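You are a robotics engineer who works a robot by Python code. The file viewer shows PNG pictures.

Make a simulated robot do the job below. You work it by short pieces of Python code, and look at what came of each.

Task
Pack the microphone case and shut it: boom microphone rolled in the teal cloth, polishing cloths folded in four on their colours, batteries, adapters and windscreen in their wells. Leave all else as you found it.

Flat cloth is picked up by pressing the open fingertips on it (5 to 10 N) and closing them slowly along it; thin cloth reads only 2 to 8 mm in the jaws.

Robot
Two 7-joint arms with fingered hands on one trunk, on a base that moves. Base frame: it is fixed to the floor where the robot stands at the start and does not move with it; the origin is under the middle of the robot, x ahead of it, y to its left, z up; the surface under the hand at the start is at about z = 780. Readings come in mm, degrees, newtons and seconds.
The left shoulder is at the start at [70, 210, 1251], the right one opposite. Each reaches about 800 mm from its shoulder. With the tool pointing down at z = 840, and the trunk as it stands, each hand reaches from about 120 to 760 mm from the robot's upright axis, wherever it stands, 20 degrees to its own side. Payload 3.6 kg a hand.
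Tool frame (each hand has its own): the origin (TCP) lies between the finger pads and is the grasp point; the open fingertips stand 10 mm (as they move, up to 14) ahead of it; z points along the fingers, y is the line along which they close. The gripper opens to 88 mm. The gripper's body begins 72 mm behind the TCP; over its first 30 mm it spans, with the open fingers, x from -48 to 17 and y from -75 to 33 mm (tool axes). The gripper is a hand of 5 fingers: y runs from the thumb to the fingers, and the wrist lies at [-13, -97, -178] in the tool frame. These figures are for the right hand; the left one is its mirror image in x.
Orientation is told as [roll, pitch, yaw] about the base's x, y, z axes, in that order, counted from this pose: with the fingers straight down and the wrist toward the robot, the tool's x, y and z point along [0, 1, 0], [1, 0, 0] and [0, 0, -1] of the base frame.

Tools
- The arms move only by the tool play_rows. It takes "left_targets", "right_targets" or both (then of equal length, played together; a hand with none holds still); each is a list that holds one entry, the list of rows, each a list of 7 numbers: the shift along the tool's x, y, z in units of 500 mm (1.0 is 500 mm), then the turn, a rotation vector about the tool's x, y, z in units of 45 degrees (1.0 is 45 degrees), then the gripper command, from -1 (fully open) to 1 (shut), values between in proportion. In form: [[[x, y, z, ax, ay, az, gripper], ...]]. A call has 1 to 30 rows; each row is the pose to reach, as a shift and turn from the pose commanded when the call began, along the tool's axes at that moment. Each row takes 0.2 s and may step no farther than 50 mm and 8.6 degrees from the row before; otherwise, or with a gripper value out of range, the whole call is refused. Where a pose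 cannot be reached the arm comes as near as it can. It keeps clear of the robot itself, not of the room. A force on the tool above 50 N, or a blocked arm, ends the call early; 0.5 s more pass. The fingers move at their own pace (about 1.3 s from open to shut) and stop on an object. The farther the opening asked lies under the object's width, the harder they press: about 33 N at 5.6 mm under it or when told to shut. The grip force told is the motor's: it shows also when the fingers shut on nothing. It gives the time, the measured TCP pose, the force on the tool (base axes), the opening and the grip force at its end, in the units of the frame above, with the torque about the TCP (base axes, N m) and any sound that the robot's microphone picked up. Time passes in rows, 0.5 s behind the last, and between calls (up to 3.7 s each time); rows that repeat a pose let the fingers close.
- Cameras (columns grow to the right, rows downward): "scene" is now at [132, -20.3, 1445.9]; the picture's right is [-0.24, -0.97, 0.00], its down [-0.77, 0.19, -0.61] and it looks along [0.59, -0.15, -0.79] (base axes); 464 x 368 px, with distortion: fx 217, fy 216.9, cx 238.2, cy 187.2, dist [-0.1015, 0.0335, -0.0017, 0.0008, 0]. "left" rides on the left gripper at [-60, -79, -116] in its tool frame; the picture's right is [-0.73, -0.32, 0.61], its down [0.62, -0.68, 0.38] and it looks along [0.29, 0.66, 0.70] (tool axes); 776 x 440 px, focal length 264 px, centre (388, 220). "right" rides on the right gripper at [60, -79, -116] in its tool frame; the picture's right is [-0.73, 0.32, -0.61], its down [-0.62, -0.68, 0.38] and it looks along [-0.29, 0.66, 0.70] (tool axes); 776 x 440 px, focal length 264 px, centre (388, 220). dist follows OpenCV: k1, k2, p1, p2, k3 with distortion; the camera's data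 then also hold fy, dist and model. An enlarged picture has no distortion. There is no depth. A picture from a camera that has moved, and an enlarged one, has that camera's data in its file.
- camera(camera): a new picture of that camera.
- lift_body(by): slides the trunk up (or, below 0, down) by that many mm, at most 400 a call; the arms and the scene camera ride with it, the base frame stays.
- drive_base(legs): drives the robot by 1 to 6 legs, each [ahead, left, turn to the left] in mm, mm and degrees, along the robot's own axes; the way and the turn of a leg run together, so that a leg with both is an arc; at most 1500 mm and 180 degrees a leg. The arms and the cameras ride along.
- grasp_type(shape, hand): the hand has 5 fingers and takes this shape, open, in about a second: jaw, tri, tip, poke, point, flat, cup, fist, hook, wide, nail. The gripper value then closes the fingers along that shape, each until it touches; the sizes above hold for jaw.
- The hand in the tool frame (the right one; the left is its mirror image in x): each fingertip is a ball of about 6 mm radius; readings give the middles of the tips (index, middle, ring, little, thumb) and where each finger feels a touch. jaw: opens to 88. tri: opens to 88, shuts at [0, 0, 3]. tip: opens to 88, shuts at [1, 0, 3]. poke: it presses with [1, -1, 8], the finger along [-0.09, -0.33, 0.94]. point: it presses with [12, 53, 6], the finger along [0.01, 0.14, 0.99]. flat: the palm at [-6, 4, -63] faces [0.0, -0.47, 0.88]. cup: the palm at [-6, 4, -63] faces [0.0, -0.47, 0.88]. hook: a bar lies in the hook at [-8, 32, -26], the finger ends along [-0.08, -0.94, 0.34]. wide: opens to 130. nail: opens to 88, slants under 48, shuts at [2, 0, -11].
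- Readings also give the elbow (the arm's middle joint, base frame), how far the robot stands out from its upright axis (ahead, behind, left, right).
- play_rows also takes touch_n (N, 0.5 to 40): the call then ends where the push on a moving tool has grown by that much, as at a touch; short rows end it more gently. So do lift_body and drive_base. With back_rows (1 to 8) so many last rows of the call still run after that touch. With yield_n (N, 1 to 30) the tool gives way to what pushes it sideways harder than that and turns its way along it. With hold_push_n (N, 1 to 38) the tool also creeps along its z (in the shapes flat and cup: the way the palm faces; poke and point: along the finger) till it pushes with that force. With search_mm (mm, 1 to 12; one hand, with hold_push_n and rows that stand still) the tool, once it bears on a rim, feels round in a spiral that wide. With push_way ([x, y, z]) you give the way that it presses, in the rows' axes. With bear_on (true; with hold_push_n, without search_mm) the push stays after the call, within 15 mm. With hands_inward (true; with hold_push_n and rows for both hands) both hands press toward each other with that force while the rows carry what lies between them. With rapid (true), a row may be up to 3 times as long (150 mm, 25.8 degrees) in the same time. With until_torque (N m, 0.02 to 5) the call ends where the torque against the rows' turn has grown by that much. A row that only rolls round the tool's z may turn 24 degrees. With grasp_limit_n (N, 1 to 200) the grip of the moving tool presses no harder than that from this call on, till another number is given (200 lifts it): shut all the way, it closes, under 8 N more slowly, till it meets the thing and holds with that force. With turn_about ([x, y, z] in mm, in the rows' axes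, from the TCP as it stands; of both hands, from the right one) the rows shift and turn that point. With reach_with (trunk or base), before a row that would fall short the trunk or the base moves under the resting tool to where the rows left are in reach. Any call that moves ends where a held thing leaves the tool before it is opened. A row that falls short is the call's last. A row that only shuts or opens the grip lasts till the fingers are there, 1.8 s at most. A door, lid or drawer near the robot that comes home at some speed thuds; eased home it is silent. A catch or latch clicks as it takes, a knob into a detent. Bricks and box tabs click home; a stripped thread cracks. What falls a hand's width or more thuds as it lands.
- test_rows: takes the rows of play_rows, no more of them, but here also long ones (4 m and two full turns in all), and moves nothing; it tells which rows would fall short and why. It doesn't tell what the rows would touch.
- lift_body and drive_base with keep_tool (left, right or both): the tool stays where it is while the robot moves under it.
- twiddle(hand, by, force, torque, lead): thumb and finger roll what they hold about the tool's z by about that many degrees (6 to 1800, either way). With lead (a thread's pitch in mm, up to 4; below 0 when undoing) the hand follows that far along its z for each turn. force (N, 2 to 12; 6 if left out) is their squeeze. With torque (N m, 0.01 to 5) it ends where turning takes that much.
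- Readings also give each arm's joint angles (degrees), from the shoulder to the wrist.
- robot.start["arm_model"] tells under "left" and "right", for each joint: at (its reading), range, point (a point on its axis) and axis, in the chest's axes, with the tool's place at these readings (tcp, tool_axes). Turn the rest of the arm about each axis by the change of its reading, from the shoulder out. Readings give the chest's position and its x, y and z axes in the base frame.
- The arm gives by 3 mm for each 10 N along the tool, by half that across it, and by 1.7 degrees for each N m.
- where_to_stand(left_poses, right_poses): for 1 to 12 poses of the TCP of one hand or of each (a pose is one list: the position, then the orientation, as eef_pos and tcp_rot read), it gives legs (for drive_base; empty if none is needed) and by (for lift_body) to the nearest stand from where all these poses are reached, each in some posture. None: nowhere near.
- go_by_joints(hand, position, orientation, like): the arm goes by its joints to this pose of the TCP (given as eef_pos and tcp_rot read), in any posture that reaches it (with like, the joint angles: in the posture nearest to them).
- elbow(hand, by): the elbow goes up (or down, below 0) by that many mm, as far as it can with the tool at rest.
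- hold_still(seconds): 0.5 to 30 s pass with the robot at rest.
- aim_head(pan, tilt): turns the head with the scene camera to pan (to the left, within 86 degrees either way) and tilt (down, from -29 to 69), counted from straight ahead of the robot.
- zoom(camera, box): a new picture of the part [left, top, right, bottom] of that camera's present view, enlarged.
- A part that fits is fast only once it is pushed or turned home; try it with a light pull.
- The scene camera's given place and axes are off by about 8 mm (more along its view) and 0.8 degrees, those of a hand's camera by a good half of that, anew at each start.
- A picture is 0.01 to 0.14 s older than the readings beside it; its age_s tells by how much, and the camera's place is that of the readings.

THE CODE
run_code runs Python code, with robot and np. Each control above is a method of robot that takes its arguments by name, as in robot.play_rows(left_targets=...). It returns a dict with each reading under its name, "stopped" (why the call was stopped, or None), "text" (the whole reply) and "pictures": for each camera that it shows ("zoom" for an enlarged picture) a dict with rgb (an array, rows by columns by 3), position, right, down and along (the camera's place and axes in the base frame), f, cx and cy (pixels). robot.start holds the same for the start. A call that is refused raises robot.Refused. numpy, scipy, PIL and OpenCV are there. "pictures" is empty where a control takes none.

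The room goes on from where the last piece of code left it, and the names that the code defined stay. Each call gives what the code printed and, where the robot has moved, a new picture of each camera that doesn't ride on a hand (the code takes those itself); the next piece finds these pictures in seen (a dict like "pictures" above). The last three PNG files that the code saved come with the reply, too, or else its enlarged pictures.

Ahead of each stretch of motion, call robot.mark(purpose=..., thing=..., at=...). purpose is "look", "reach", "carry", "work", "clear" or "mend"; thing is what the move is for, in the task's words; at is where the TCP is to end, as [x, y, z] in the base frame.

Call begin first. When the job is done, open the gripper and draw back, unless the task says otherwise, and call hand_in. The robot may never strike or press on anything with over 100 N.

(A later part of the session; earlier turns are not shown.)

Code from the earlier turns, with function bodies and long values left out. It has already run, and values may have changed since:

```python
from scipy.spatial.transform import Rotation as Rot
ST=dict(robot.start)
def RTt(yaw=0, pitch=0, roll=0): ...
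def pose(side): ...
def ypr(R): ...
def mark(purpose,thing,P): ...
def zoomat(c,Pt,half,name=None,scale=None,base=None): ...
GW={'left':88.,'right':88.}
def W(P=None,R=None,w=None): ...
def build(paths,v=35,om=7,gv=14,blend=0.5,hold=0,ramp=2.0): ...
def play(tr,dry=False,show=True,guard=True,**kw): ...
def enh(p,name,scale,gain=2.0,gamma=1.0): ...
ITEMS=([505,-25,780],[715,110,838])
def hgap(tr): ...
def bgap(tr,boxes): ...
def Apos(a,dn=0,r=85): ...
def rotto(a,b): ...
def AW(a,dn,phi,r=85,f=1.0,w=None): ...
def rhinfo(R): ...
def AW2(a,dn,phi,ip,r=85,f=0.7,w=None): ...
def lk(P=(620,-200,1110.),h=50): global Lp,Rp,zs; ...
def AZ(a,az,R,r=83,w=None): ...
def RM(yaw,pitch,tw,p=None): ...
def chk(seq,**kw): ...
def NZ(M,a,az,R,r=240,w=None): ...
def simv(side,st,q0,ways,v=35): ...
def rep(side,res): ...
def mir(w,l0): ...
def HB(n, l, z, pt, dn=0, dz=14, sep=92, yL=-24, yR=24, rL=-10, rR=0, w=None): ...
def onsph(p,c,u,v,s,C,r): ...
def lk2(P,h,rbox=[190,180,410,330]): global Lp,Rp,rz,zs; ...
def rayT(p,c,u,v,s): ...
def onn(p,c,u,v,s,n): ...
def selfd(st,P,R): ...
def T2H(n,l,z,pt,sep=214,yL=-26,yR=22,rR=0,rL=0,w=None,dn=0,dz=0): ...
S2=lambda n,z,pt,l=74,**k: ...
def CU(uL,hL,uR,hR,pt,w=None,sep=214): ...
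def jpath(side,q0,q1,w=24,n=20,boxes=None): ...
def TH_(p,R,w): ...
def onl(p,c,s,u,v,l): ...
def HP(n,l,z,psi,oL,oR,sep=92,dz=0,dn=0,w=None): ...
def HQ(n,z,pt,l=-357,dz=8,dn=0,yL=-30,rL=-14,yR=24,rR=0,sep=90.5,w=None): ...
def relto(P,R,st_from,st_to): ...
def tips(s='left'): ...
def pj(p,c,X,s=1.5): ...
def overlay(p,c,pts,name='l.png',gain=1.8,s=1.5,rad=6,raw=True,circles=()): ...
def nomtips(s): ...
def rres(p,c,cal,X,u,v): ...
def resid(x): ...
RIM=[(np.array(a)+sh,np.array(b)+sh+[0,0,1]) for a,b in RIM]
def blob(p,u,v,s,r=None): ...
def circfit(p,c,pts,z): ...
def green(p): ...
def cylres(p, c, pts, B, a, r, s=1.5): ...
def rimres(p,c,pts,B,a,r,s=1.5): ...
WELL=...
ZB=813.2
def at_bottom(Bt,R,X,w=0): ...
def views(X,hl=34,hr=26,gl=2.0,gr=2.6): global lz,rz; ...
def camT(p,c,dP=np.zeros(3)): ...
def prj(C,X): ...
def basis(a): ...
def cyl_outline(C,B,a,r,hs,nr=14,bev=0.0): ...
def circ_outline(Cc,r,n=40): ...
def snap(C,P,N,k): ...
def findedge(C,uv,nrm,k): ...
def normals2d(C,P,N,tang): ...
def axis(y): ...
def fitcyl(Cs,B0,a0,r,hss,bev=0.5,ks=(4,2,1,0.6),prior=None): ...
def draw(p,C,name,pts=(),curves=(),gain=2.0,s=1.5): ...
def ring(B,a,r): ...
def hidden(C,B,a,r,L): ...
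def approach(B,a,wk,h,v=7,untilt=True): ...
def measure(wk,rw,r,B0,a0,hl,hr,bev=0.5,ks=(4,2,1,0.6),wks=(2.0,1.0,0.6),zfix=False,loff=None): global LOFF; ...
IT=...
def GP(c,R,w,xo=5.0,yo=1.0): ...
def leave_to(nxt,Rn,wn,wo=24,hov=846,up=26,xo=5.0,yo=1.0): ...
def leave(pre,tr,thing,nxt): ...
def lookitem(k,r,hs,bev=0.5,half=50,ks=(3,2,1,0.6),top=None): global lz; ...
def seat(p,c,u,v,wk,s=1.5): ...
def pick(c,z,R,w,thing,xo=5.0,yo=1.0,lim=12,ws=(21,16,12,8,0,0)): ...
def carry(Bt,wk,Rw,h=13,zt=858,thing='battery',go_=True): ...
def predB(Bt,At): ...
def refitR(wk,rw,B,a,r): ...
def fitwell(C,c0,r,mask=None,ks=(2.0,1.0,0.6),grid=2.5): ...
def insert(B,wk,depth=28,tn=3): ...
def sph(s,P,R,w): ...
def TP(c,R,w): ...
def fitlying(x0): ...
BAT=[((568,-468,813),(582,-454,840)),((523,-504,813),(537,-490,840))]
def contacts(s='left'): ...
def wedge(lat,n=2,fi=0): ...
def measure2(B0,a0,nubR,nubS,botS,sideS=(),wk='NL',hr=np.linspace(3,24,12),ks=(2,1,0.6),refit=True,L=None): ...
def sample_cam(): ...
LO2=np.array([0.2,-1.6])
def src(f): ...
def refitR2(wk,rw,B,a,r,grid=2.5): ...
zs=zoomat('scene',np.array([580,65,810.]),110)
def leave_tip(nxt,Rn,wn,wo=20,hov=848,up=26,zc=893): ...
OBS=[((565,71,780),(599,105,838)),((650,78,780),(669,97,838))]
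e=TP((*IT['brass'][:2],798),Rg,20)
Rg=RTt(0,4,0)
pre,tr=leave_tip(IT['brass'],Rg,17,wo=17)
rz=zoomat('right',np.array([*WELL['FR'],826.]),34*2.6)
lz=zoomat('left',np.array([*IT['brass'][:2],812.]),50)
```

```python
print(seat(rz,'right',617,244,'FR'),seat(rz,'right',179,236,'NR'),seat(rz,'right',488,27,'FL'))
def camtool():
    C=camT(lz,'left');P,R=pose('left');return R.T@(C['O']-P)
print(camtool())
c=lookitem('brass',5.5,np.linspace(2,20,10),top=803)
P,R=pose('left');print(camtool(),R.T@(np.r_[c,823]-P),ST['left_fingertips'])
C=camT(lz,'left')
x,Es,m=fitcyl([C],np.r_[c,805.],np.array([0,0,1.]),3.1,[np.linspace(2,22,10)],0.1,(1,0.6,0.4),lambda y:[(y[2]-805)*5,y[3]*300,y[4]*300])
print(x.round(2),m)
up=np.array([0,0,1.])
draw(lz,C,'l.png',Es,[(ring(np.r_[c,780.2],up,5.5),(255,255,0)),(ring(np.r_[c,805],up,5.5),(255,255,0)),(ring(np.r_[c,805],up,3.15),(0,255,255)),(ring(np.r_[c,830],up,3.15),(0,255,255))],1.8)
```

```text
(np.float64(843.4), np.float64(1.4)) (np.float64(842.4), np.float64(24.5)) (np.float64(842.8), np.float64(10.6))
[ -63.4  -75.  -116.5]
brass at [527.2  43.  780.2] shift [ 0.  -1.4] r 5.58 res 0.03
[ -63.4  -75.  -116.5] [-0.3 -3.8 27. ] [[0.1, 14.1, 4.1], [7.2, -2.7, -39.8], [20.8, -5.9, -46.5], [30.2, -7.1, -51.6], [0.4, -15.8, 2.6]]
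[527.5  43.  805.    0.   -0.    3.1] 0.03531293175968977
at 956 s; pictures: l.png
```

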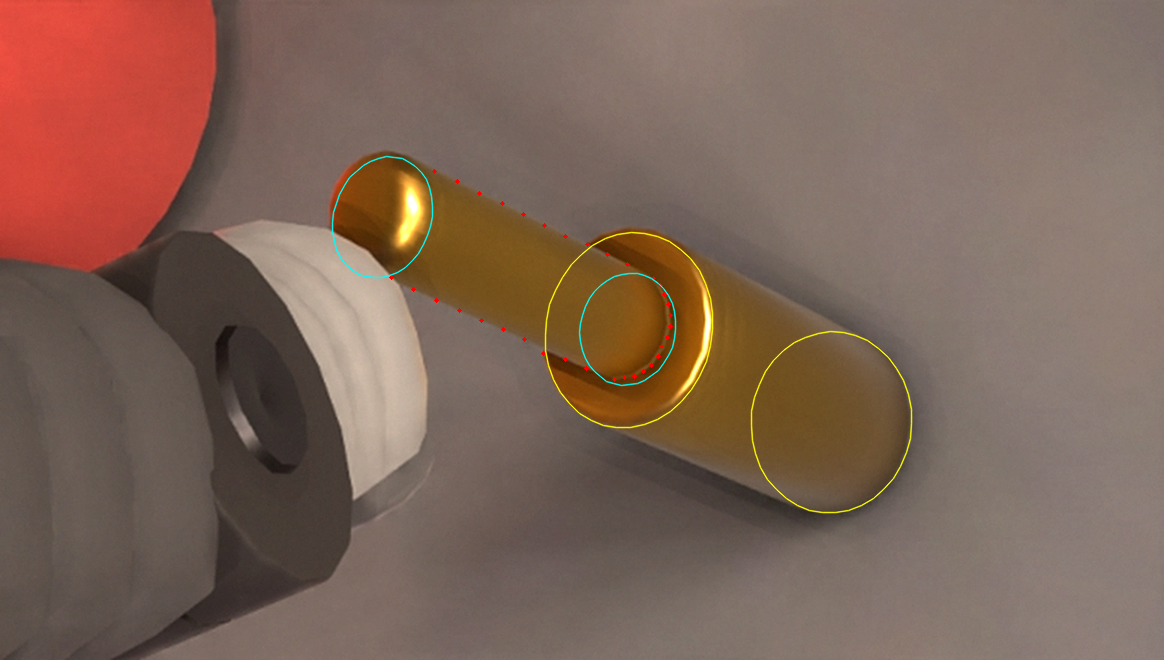

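```python
P,R=pose('left')
def TP2(c,R,w,xo=-0.3,yo=-1.4): return W(np.array(c,float)-R@np.array([xo,yo,3.]),R,w)
tr=build({'left':[TP2((*c,838),R,16),TP2((*c,822),R,16)]},v=9,hold=1)
mark('reach','adapter',tr['left'][-1][0])
play(tr,touch_n=4)
c=lookitem('brass',5.5,np.linspace(2,20,10),top=805)
P,R=pose('left');print(camtool(),R.T@(np.r_[c,822]-P),ST['left_fingertips'])
```

```text
t=958.0 L P [528.6  42.6 825.5] ypr [-0.3  3.6 -0.4] w 15.2 gf 0.2 F [-0.3 -1.   1.1] elb [ 229.  128. 1209.] sw 114 q [-46, 64, -2, 98, -7, -19, 82]
brass at [528.2  43.6 780.2] shift [ 1.1 -0.8] r 5.63 res 0.02
[ -62.5  -75.5 -116.9] [ 1.  -0.6  3.5] [[0.1, 14.1, 4.1], [7.2, -2.7, -39.8], [20.8, -5.9, -46.5], [30.2, -7.1, -51.6], [-0.9, -14.6, 3.6]]
at 958 s; pictures: scene, l.png
```

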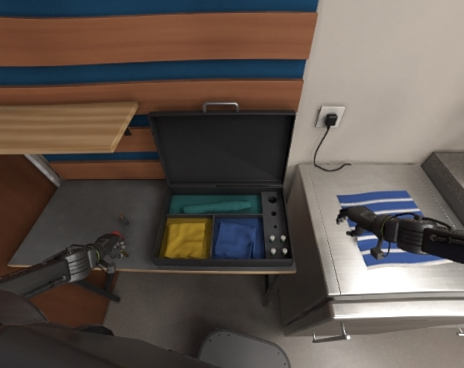

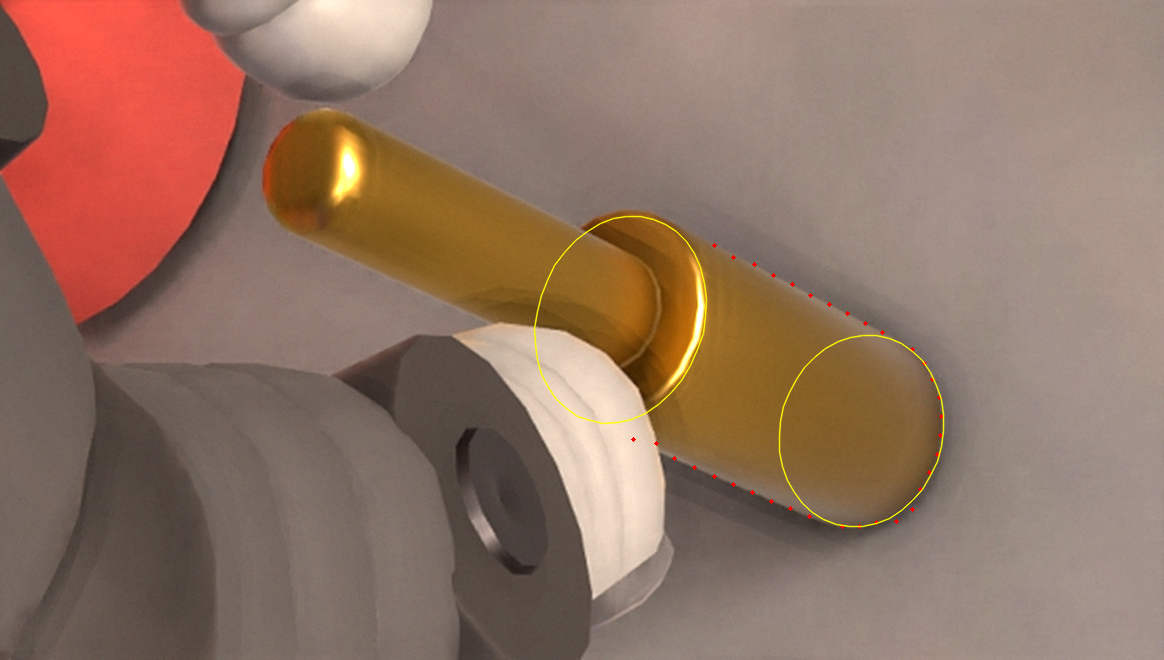

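```python
P,R=pose('left');Pn=P+R@np.array([0.6,0.3,0])
r=play({'left':[(Pn,R,w) for w in (14,11,8,5,2,0,0,0)]},grasp_limit_n=5)
wd=wedge(np.array([1,0,0.]),2)
print(ST['left_fingertips'],ST['left_touch'])
c=lookitem('brass',5.5,np.linspace(2,18,10),top=805)
P,R=pose('left');print(camtool(),R.T@(np.r_[c,822]-P))
```

```text
extra {'left_mean force': [-0.04, -0.01, 0.11], 'right_mean force': [0.06, -0.04, 0.14]}
 t=959.9 L P [528.6  43.  825.7] ypr [-0.3  3.6 -0.4] w 7.5 gf 4.9 F [-1.  -0.8 -1. ] elb [ 229.  128. 1209.] sw 114 q [-46, 64, -2, 98, -7, -19, 82]
   touch left [[-1.5, 2.6, 1.7], None, None, None, [-1.4, -2.4, 1.4]]
wedge [-0.9  0.2  0.2] mean -0.18 sep 14.3 mid [-1.2 -0.1  1.5] gf 4.8
[[-1.1, 6.7, 3.1], [6.5, -3.4, -46.8], [21.5, -3.6, -53.8], [31.7, -4.5, -58.4], [-1.3, -7.7, 1.9]] [[-1.2, 3.0, 1.2], None, None, None, [-0.8, -2.7, 2.0]]
brass at [529.5  44.1 780.2] shift [ 2.4 -0.3] r 5.65 res 0.04
[ -62.5  -75.5 -116.9] [1.3 0.6 3.7]
at 961 s; pictures: scene, l.png
```

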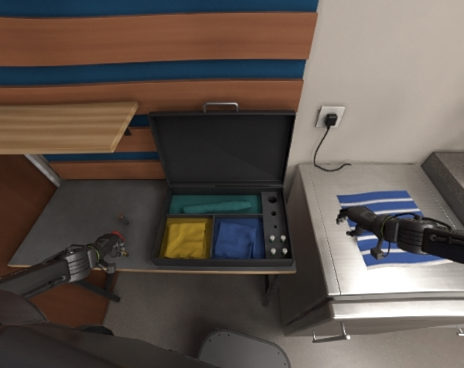

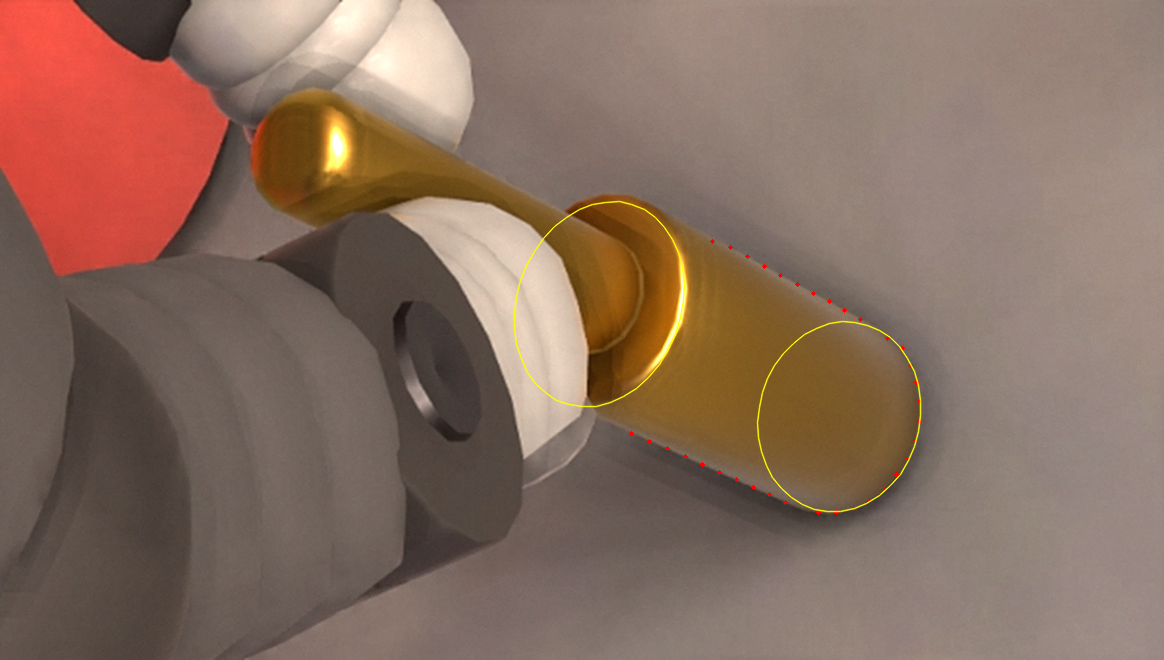

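```python
P,R=pose('left')
cb=P+R@np.array([-0.8,-0.2,2.0])
Bt=R.T@(np.r_[cb[:2],780.8]-P);At=R.T@np.array([0,0,1.]);print(Bt,At)
Rw=Rot.from_euler('z',-28,degrees=True).as_matrix()@R;print(ypr(Rw))
tr=carry(Bt,'brass',Rw,h=13,zt=860)
print(bgap(tr,BAT),bgap(tr,OBS))
e=at_bottom(Bt,Rw,(*WELL['brass'],ZB-24));print(bgap({'left':[e]},RIM),bgap({'left':[e]},BAT))
```

```text
[-0.5 -2.9 44.8] [-0.   0.1 -1. ]
[-28.3   3.6  -0.4]
n 23 hgap (138, 21, (15, 8))
  left err 0.0 elb [ 386. -159. 1058.   32.] q [ 26.  10. -49.  82.   2. -58.  38.] qmin [-62.  10. -49.  82.  -6. -68.  37.] qmax [ 26.  70.  18. 122.  12. -19.  85.]
{'left': (38.1, 21.0, 2.0, 1.0)}
[[529.0, 42.0, 787.0], [529.0, 42.0, 803.0], [530.0, 36.0, 826.0], [534.0, 16.0, 849.0], [539.0, -11.0, 860.0], [545.0, -42.0, 860.0], [551.0, -74.0, 860.0], [557.0, -105.0, 861.0], [563.0, -136.0, 861.0], [569.0, -167.0, 861.0], [576.0, -198.0, 861.0], [582.0, -230.0, 861.0], [588.0, -261.0, 861.0], [594.0, -292.0, 861.0], [600.0, -323.0, 862.0], [606.0, -354.0, 862.0], [612.0, -386.0, 862.0], [618.0, -417.0, 858.0], [624.0, -447.0, 853.0], [628.0, -469.0, 845.0], [630.0, -476.0, 832.0], [630.0, -479.0, 826.0], [630.0, -479.0, 826.0]]
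{'left': (42.1, 21.0, 0.0, 16.0)} {'left': (19.3, 0.0, 0.0, 6.0)}
{'left': (10.2, 0.0, 5.0, 4.0)} {'left': (21.8, 0.0, 0.0, 10.0)}
at 961 s; pictures: none, as the robot has not moved
```

```python
mark('carry','adapter',tr['left'][-1][0])
r=play(tr)
views((*WELL['brass'],833),45,30)
B0,a0=predB(Bt,At);print(B0,a0)
```

```text
t=966.6 L P [ 630.4 -476.4  869. ] ypr [-27.9   3.7   0.1] w 8.1 gf 4.7 F [1.  0.2 0.4] elb [ 389. -165. 1059.] sw 35 q [27, 12, -52, 82, 2, -58, 41]
   touch left [[-0.7, 2.8, 2.0], None, None, None, [0.2, -2.5, 2.1]]
[ 630.2 -476.8  824.1] [-0. -0.  1.]
at 967 s; pictures: scene, l.png, r.png
```

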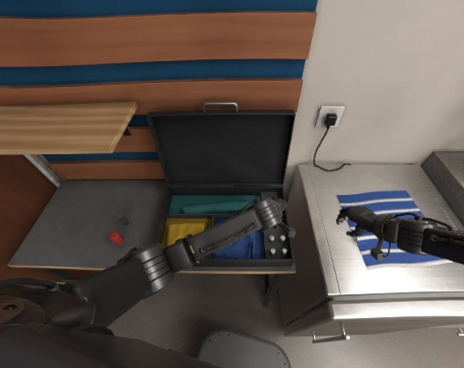

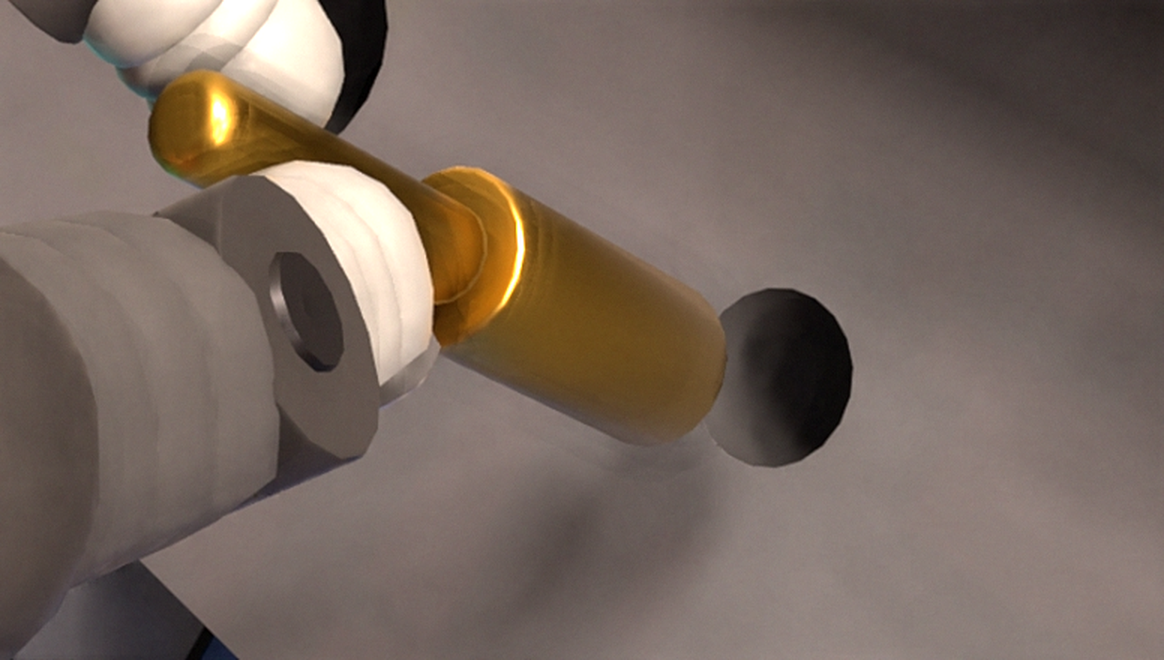

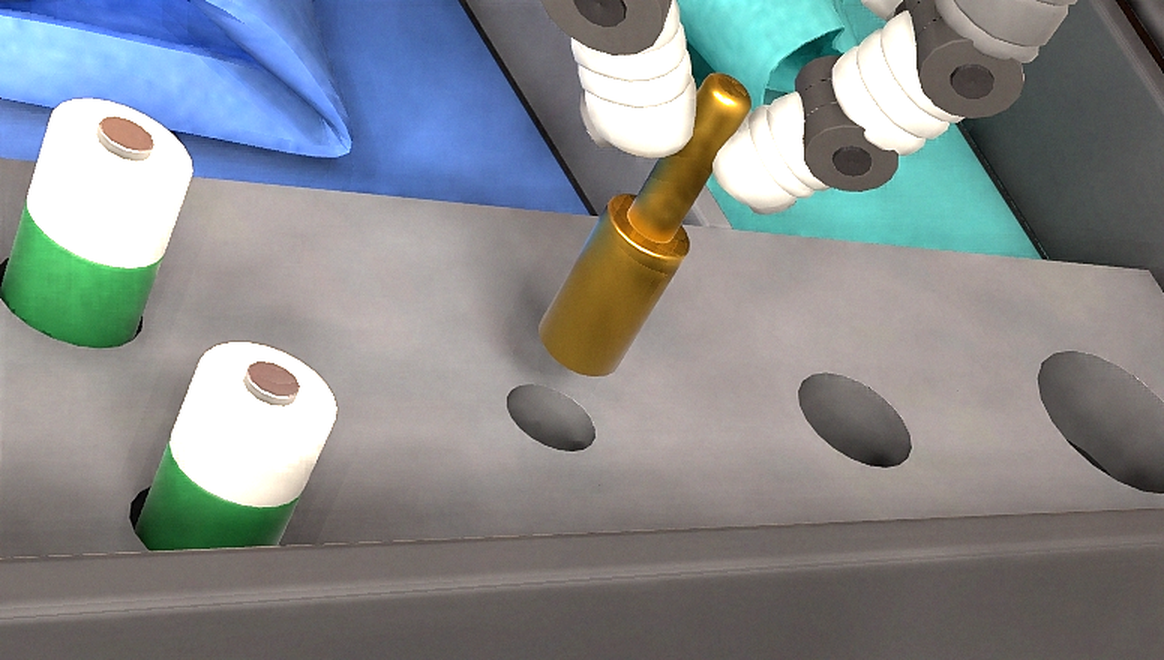

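```python
refitR2('brass',6.0,B0,a0,5.5,grid=4.0)
LOFF=np.array([-0.5,0.5])
B,a=measure('brass',6.0,5.5,B0+[0,0,2.5],a0,np.linspace(2,20,10),np.linspace(2,22,10),ks=(2.5,1.5,1,0.6))
```

```text
R refit [1.2 0.3] 57 0.03 r 6.18
  L sees well off [-1.7 -2.6] r 6.12 n 38 res 0.01
  bottom off [ 0.5  2.5 12.5] tilt deg (n,l) [ 1.5 -1.8] r 5.51 res 0.03
at 967 s; pictures: l.png, r.png
```

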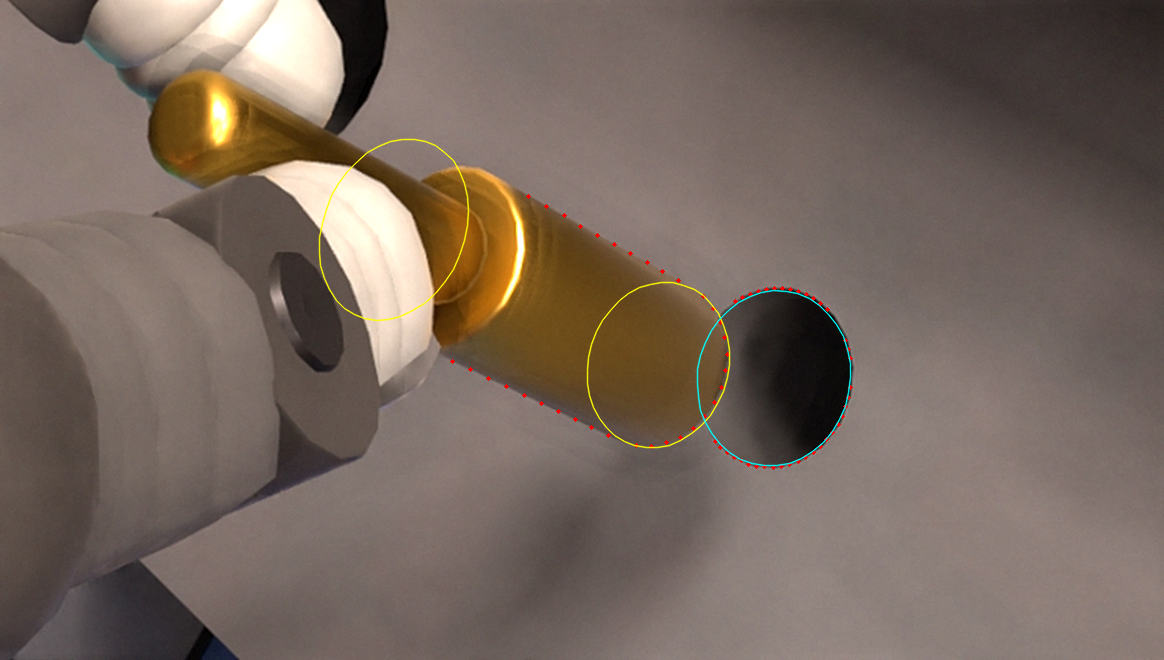

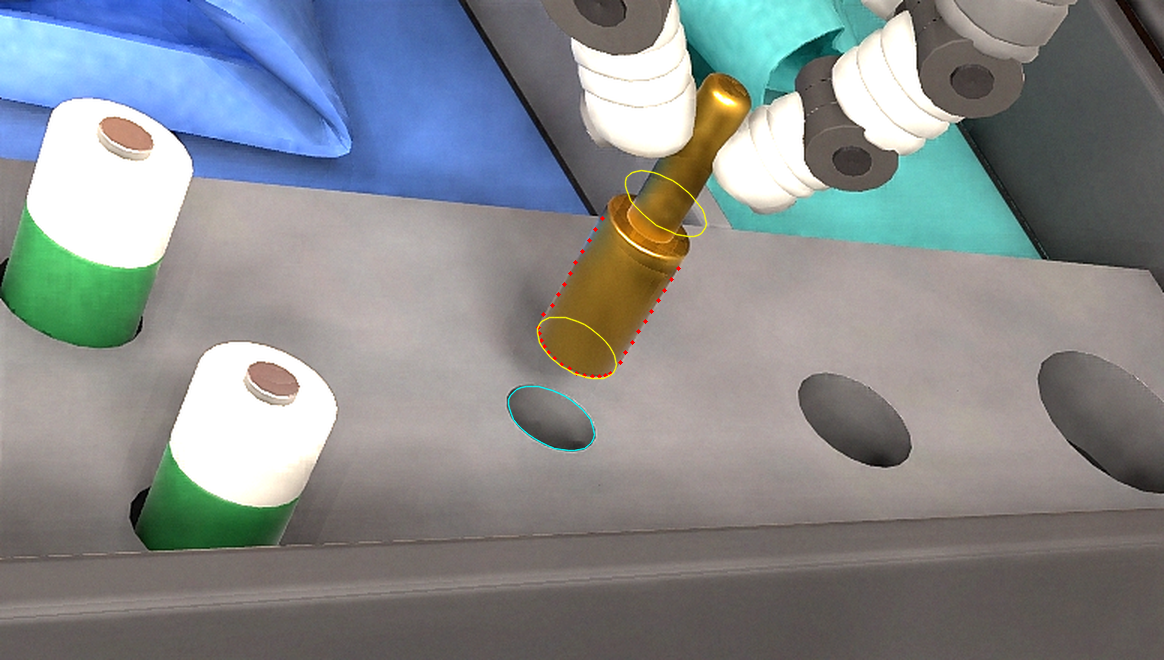

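```python
tr,X,a1=approach(B,a,'brass',3)
mark('carry','adapter',tr['left'][-1][0])
play(tr)
views((*WELL['brass'],826),45,30)
refitR2('brass',6.1,X,a1,5.5)
B,a=measure('brass',6.1,5.5,X,a1,np.linspace(2,20,10),np.linspace(4,22,10),ks=(1.5,0.9,0.5),zfix=True)
```

```text
t=967.6 L P [ 630.9 -477.5  860.5] ypr [-27.9   6.   -0.8] w 8.1 gf 5.2 F [-1.2  1.   0.5] elb [ 384. -160. 1058.] sw 34 q [25, 12, -51, 81, 0, -54, 43]
   touch left [[-0.5, 3.0, 1.4], None, None, None, [-0.3, -3.3, 2.2]]
  R refit [-0.1 -0.1] 32 0.02 r 6.2
  L sees well off [-0.7 -0.7] r 6.11 n 26 res 0.02
  bottom off [0.4 0.8 2.9] tilt deg (n,l) [-0.2 -0. ] r 5.51 res 0.04
at 968 s; pictures: scene, l.png, r.png
```

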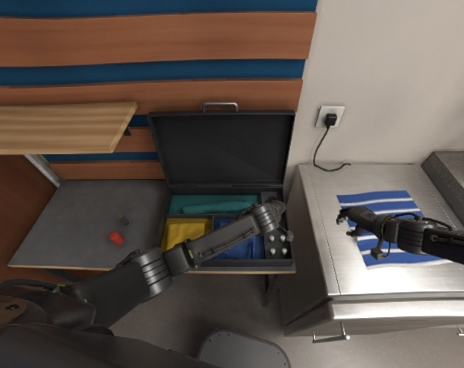

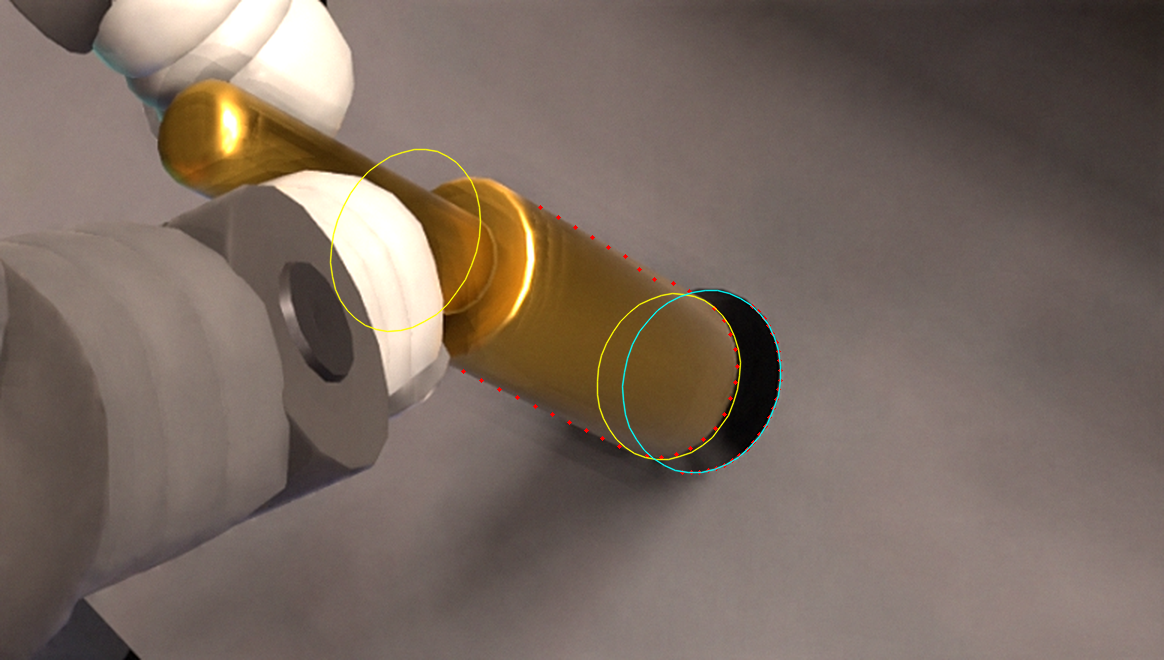

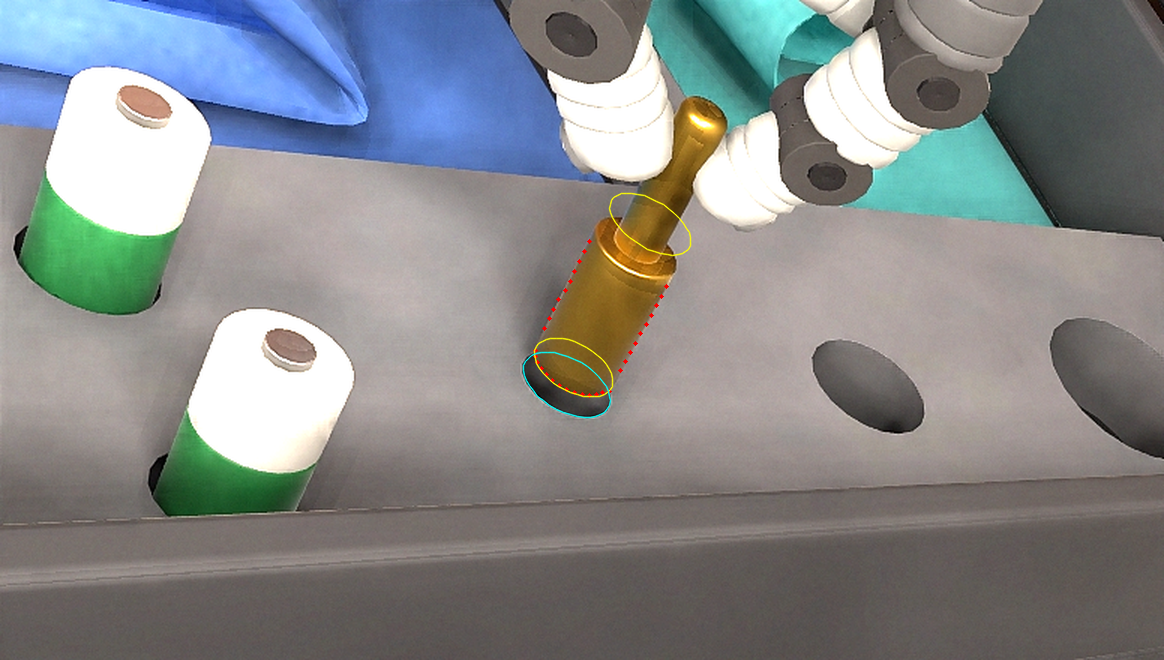

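```python
THING='adapter'
r=insert(B,'brass',26,2.5)
views((*WELL['brass'],826),45,30)
```

```text
STOPPED: stopped in row 13 (left hand): the force on the tool changed by as much as was asked; the commanded pose now lies on the row's line, as far along as the tool got
 t=971.0 L P [ 630.4 -477.7  834.1] ypr [-27.9   6.   -0.8] w 7.7 gf 5.2 F [-0.4  0.8  0.4] elb [ 381. -168. 1052.] sw 33 q [25, 10, -52, 76, -2, -50, 44]
   touch left [[-1.6, 2.7, 1.8], None, None, None, [-1.9, -2.7, 3.1]]
depth 23.5
at 971 s; pictures: scene, l.png, r.png
```

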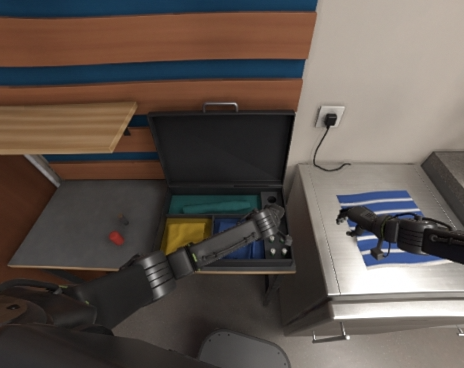

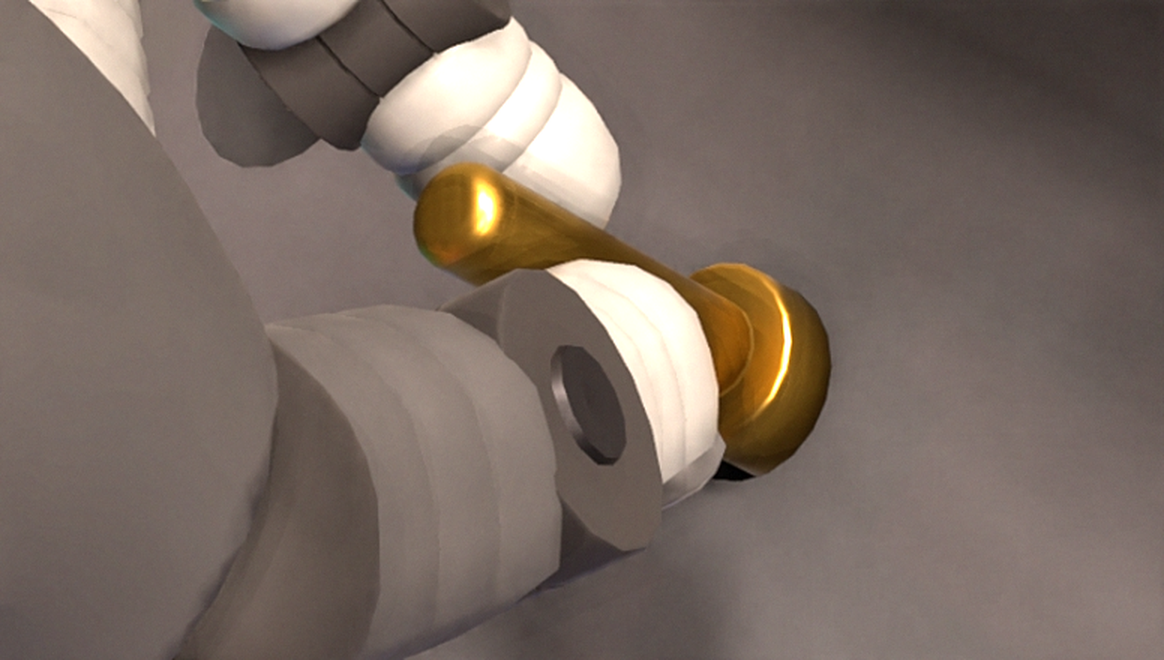

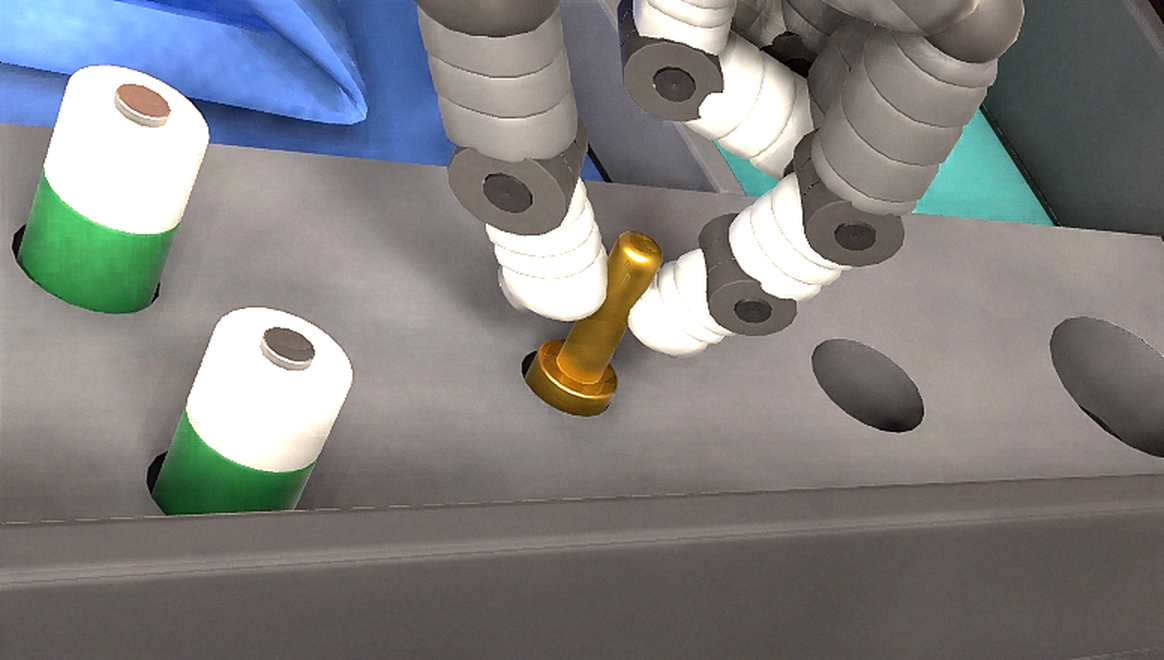

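```python
BAT.append(((625,-484,813),(636,-473,843)))
Rg=RTt(5,6,0)
pre,tr=leave_tip(IT['xlr'],Rg,30,wo=16,hov=853,zc=895)
chk(tr);print(bgap(tr,RIM),bgap(tr,BAT[:4]),bgap(tr,OBS))
print([p.round().tolist() for p,_,_ in tr['left']])
e=TP((*IT['xlr'][:2],826),Rg,30);print(bgap({'left':[e]},OBS[:1]),hgap({'left':[e]}))
```

```text
n 23 hgap (142, 1, (15, 5))
  left err 0.0 elb [ 313.  120. 1205.  105.] q [ -9.  70. -25.  79.  29. -17.  56.] qmin [-14.  10. -52.  76.  -2. -58.  39.] qmax [ 25.  70. -17. 107.  29. -17.  63.]
{'left': (11.7, 0.0, 5.0, 4.0)} {'left': (19.1, 0.0, 0.0, 10.0)} {'left': (10.6, 21.0, 1.0, 4.0)}
[[630.0, -478.0, 837.0], [630.0, -478.0, 843.0], [631.0, -476.0, 855.0], [632.0, -456.0, 869.0], [633.0, -425.0, 882.0], [635.0, -394.0, 893.0], [636.0, -361.0, 895.0], [638.0, -328.0, 894.0], [640.0, -294.0, 894.0], [641.0, -261.0, 893.0], [643.0, -228.0, 893.0], [645.0, -194.0, 893.0], [646.0, -161.0, 892.0], [648.0, -127.0, 892.0], [650.0, -94.0, 891.0], [652.0, -61.0, 891.0], [653.0, -27.0, 891.0], [655.0, 6.0, 890.0], [656.0, 35.0, 882.0], [658.0, 61.0, 869.0], [659.0, 80.0, 860.0], [659.0, 88.0, 856.0], [659.0, 88.0, 856.0]]
{'left': (18.2, 0.0, 0.0, 10.0)} (631, 0, (15, 5))
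at 971 s; pictures: none, as the robot has not moved
```

```python
mark('clear','adapter',pre[-1][0]+[0,0,26])
play({'left':pre+tr['left'][:3]},show=False)
mark('reach','adapter',tr['left'][-1][0])
play({'left':tr['left'][3:]})
rz=zoomat('right',np.array([*WELL['brass'],826.]),34*2.6);enh(rz,'r.png',1.5,2.6)
lz=zoomat('left',np.array([*IT['xlr'][:2],812.]),60);enh(lz,'l.png',1.5,1.8)
```

```text
t=978.4 L P [660.7  87.9 855.2] ypr [4.9 6.  0. ] w 31.9 gf 0.1 F [-0.5  0.2 -0.6] elb [ 309.  109. 1200.] sw 104 q [-9, 69, -24, 78, 30, -17, 54]
at 978 s; pictures: scene, r.png, l.png
```

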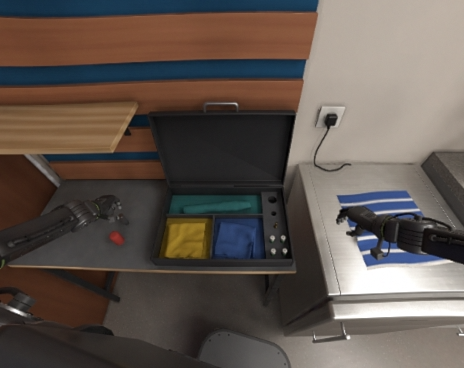

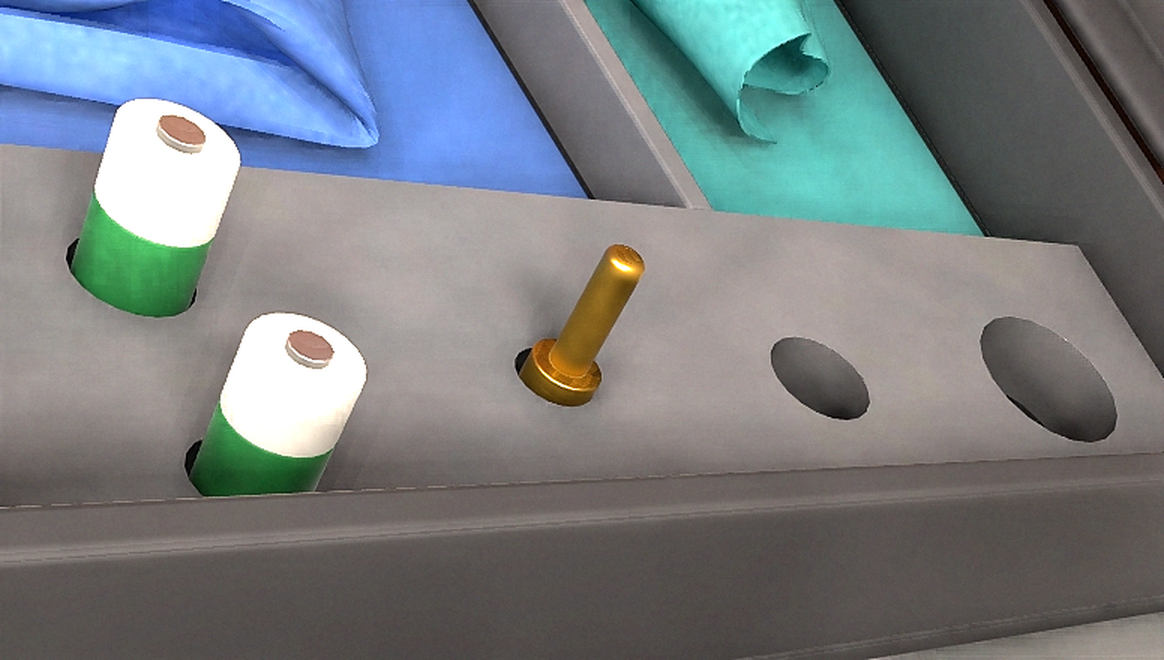

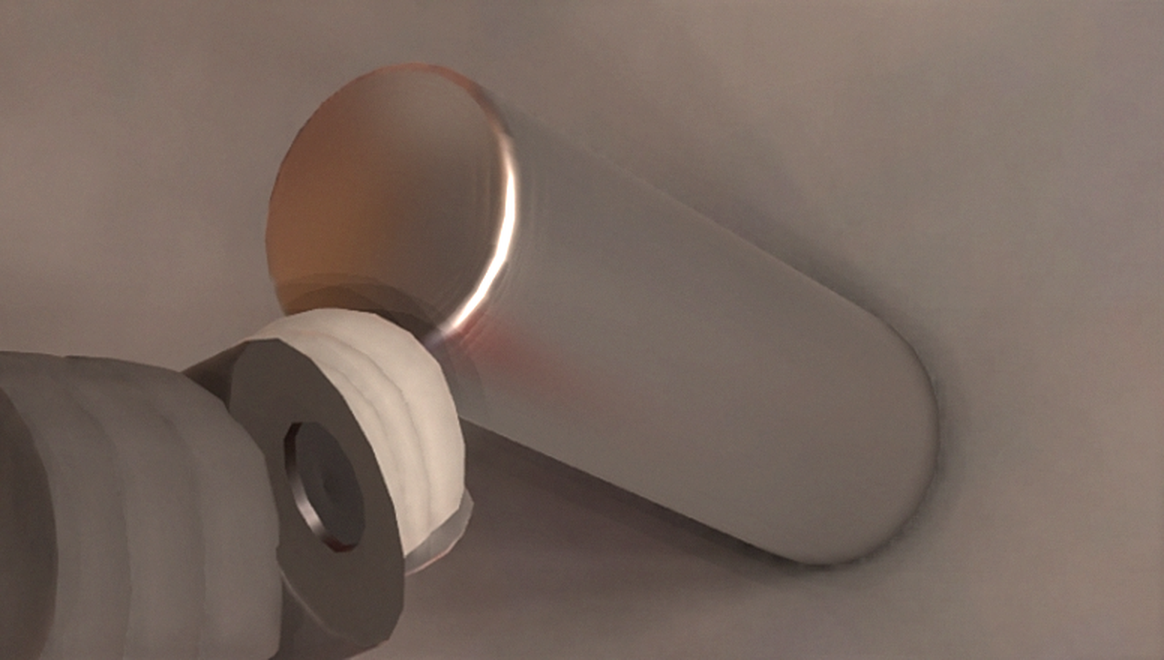

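```python
c=lookitem('xlr',9.4,np.linspace(3,36,12),half=60,top=837.8)
P,R=pose('left');print(camtool(),R.T@(np.r_[c,826]-P),ST['left_fingertips'])
```

```text
xlr at [659.2  86.  780.2] shift [-0.3 -1.6] r 9.57 res 0.06
[ -64.1  -74.4 -117.1] [-1.8 -4.7 28.9] [[-0.3, 19.7, 3.4], [7.3, -3.6, -39.2], [21.9, -6.3, -45.6], [31.1, -7.7, -52.4], [-0.8, -21.0, 2.4]]
at 978 s; pictures: l.png
```

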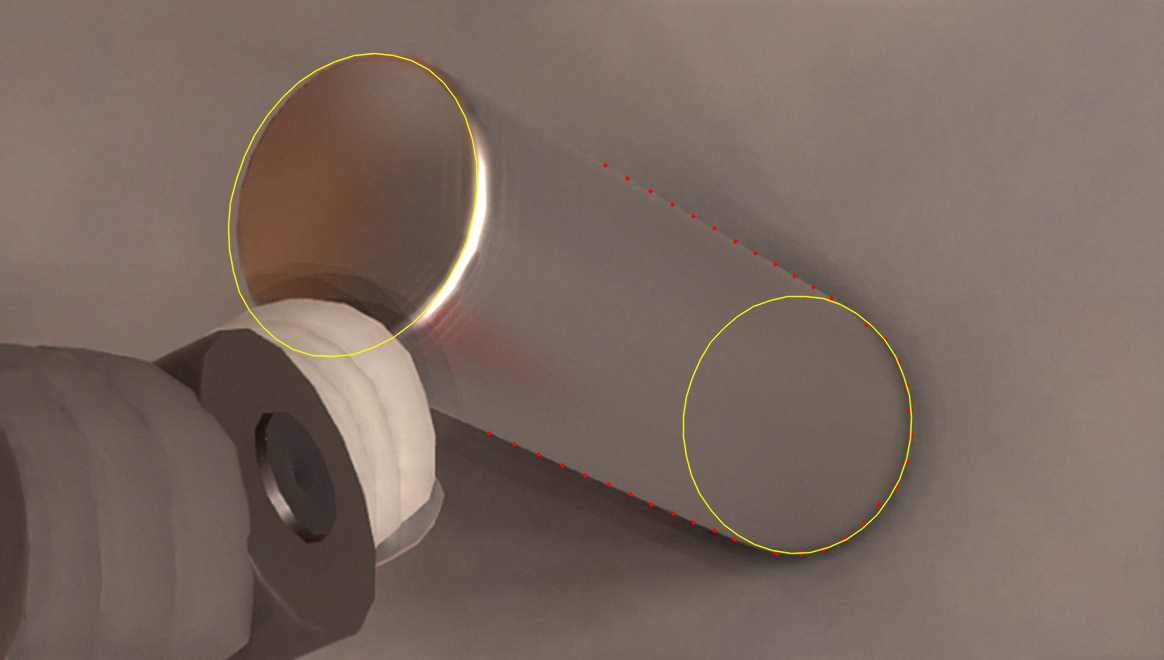

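```python
CM=np.array([-63.3,-74.9,-116.8])
def corr(c):
    P,R=pose('left');return (np.r_[c,0]+R@(CM-camtool()))[:2]
P,R=pose('left');cc=corr(c);print(cc)
tr=build({'left':[TP2((*cc,843),R,30,-0.2,-1.0),TP2((*cc,826),R,30,-0.2,-1.0)]},v=10,hold=0)
Pe=tr['left'][-1][0]
tr['left']+=[(Pe,R,w) for w in (27,23,19,15,10,4,0,0)]
mark('reach','adapter',Pe)
play(tr,grasp_limit_n=5)
wd=wedge(np.array([1,0,0.]),2)
print(ST['left_fingertips'],ST['left_touch'])
c=lookitem('xlr',9.5,np.linspace(3,26,12),half=60,top=837.3)
P,R=pose('left');print(camtool(),R.T@(np.r_[corr(c),826]-P))
```

```text
[658.7  86.7]
  extra {'left_mean force': [-0.01, -0.07, 0.08], 'right_mean force': [0.0, -0.09, -0.01]}
 t=982.1 L P [659.3  87.6 829.1] ypr [4.9 6.  0. ] w 17.5 gf 4.9 F [-0.2  0.8  0.1] elb [ 313.   97. 1176.] sw 101 q [-6, 64, -27, 73, 29, -15, 51]
   touch left [[-1.2, 9.1, 3.1], None, None, None, [0.0, -9.7, 2.9]]
wedge [-0.5 -0.4 -0.6] mean -0.5 sep 28.5 mid [-0.6 -0.5  3.1] gf 4.9
[[-0.2, 13.5, 3.4], [6.6, -1.9, -49.0], [21.1, -4.8, -53.1], [31.7, -6.1, -58.6], [0.0, -15.0, 1.8]] [[-0.9, 8.8, 3.0], None, None, None, [-0.5, -9.6, 3.4]]
xlr at [660.7  86.6 780.2] shift [ 1.3 -1. ] r 9.62 res 0.04
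[ -64.   -73.9 -117.1] [-0.4  0.   3.1]
at 983 s; pictures: scene, l.png
```

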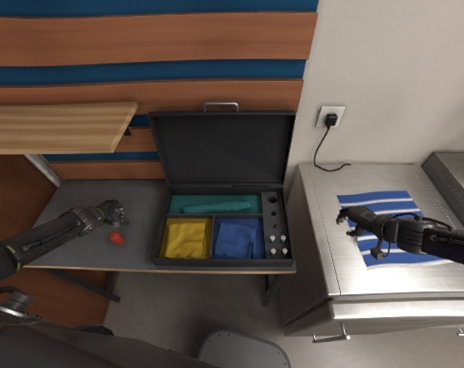

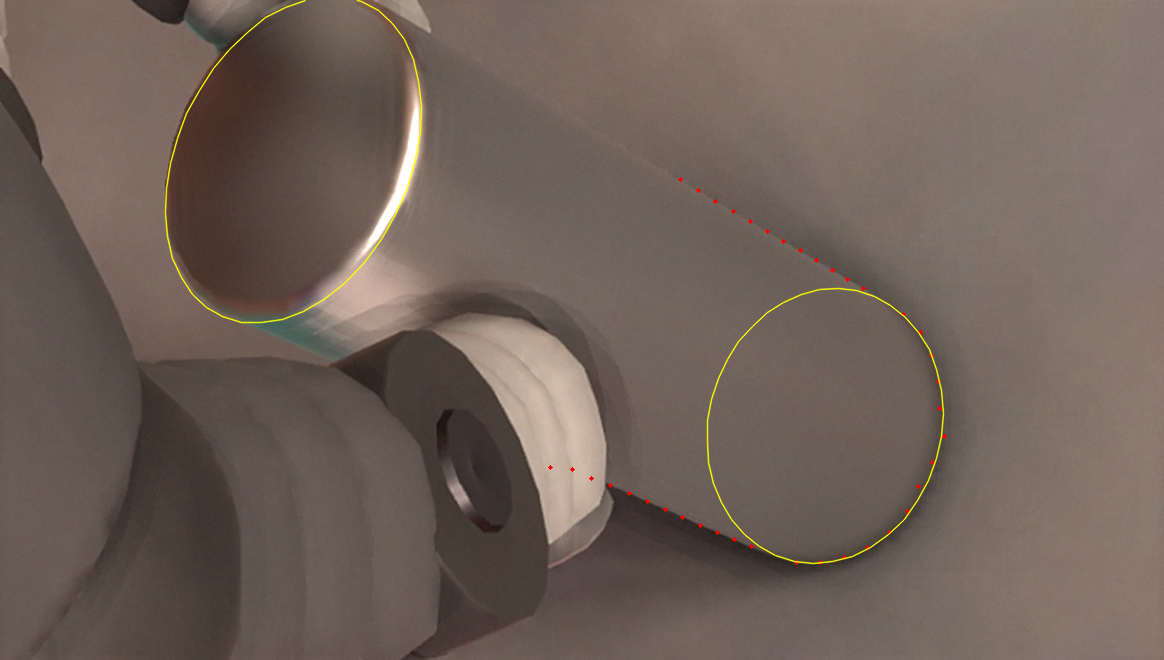

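```python
P,R=pose('left')
cb=P+R@np.array([-0.5,-0.4,3.0])
Bt=R.T@(np.r_[cb[:2],780.2]-P);At=R.T@np.array([0,0,1.]);print(Bt,At)
Rw=Rot.from_euler('z',-36,degrees=True).as_matrix()@R;print(ypr(Rw))
tr=carry(Bt,'xlr',Rw,h=13,zt=860)
print(bgap(tr,BAT),bgap(tr,OBS[:1]))
e=at_bottom(Bt,Rw,(*WELL['xlr'],ZB-23),19);print(bgap({'left':[e]},RIM),bgap({'left':[e]},BAT),hgap({'left':[e]}))
```

```text
[-0.5 -5.2 48.6] [-0.   0.1 -1. ]
[-31.1   6.    0. ]
n 24 hgap (133, 22, (15, 5))
  left err 0.0 elb [ 422. -168. 1083.   39.] q [ 34.  11. -51.  71.  10. -49.  34.] qmin [-16.  11. -51.  71.  10. -59.  34.] qmax [ 34.  73. -15. 105.  30. -15.  62.]
{'left': (41.4, 22.0, 2.0, 1.0)}
[[659.0, 87.0, 786.0], [659.0, 87.0, 802.0], [660.0, 81.0, 826.0], [661.0, 59.0, 848.0], [662.0, 32.0, 860.0], [663.0, 0.0, 860.0], [665.0, -32.0, 860.0], [666.0, -64.0, 861.0], [668.0, -95.0, 861.0], [669.0, -127.0, 861.0], [671.0, -159.0, 861.0], [672.0, -191.0, 861.0], [674.0, -223.0, 861.0], [675.0, -255.0, 861.0], [676.0, -287.0, 862.0], [678.0, -319.0, 862.0], [679.0, -351.0, 862.0], [681.0, -383.0, 862.0], [682.0, -414.0, 858.0], [684.0, -446.0, 853.0], [685.0, -468.0, 845.0], [685.0, -476.0, 832.0], [685.0, -479.0, 826.0], [685.0, -479.0, 826.0]]
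{'left': (43.1, 22.0, 4.0, 16.0)} {'left': (28.5, 0.0, 0.0, 10.0)}
{'left': (14.0, 0.0, 5.0, 4.0)} {'left': (21.2, 0.0, 4.0, 10.0)} (132, 0, (15, 5))
at 983 s; pictures: none, as the robot has not moved
```

```python
mark('carry','adapter',tr['left'][-1][0])
r=play(tr)
views((*WELL['xlr'],835),55,30)
B0,a0=predB(Bt,At);print(B0,a0)
```

```text
t=988.9 L P [ 684.8 -479.3  874.3] ypr [-31.2   5.8   0.1] w 17.5 gf 5.1 F [-0.3  0.2  0. ] elb [ 420. -170. 1083.] sw 40 q [34, 11, -52, 72, 10, -50, 35]
   touch left [[-1.6, 8.4, 2.9], None, None, None, [0.0, -10.4, 2.2]]
[ 684.4 -479.6  825.4] [ 0. -0.  1.]
at 989 s; pictures: scene, l.png, r.png
```

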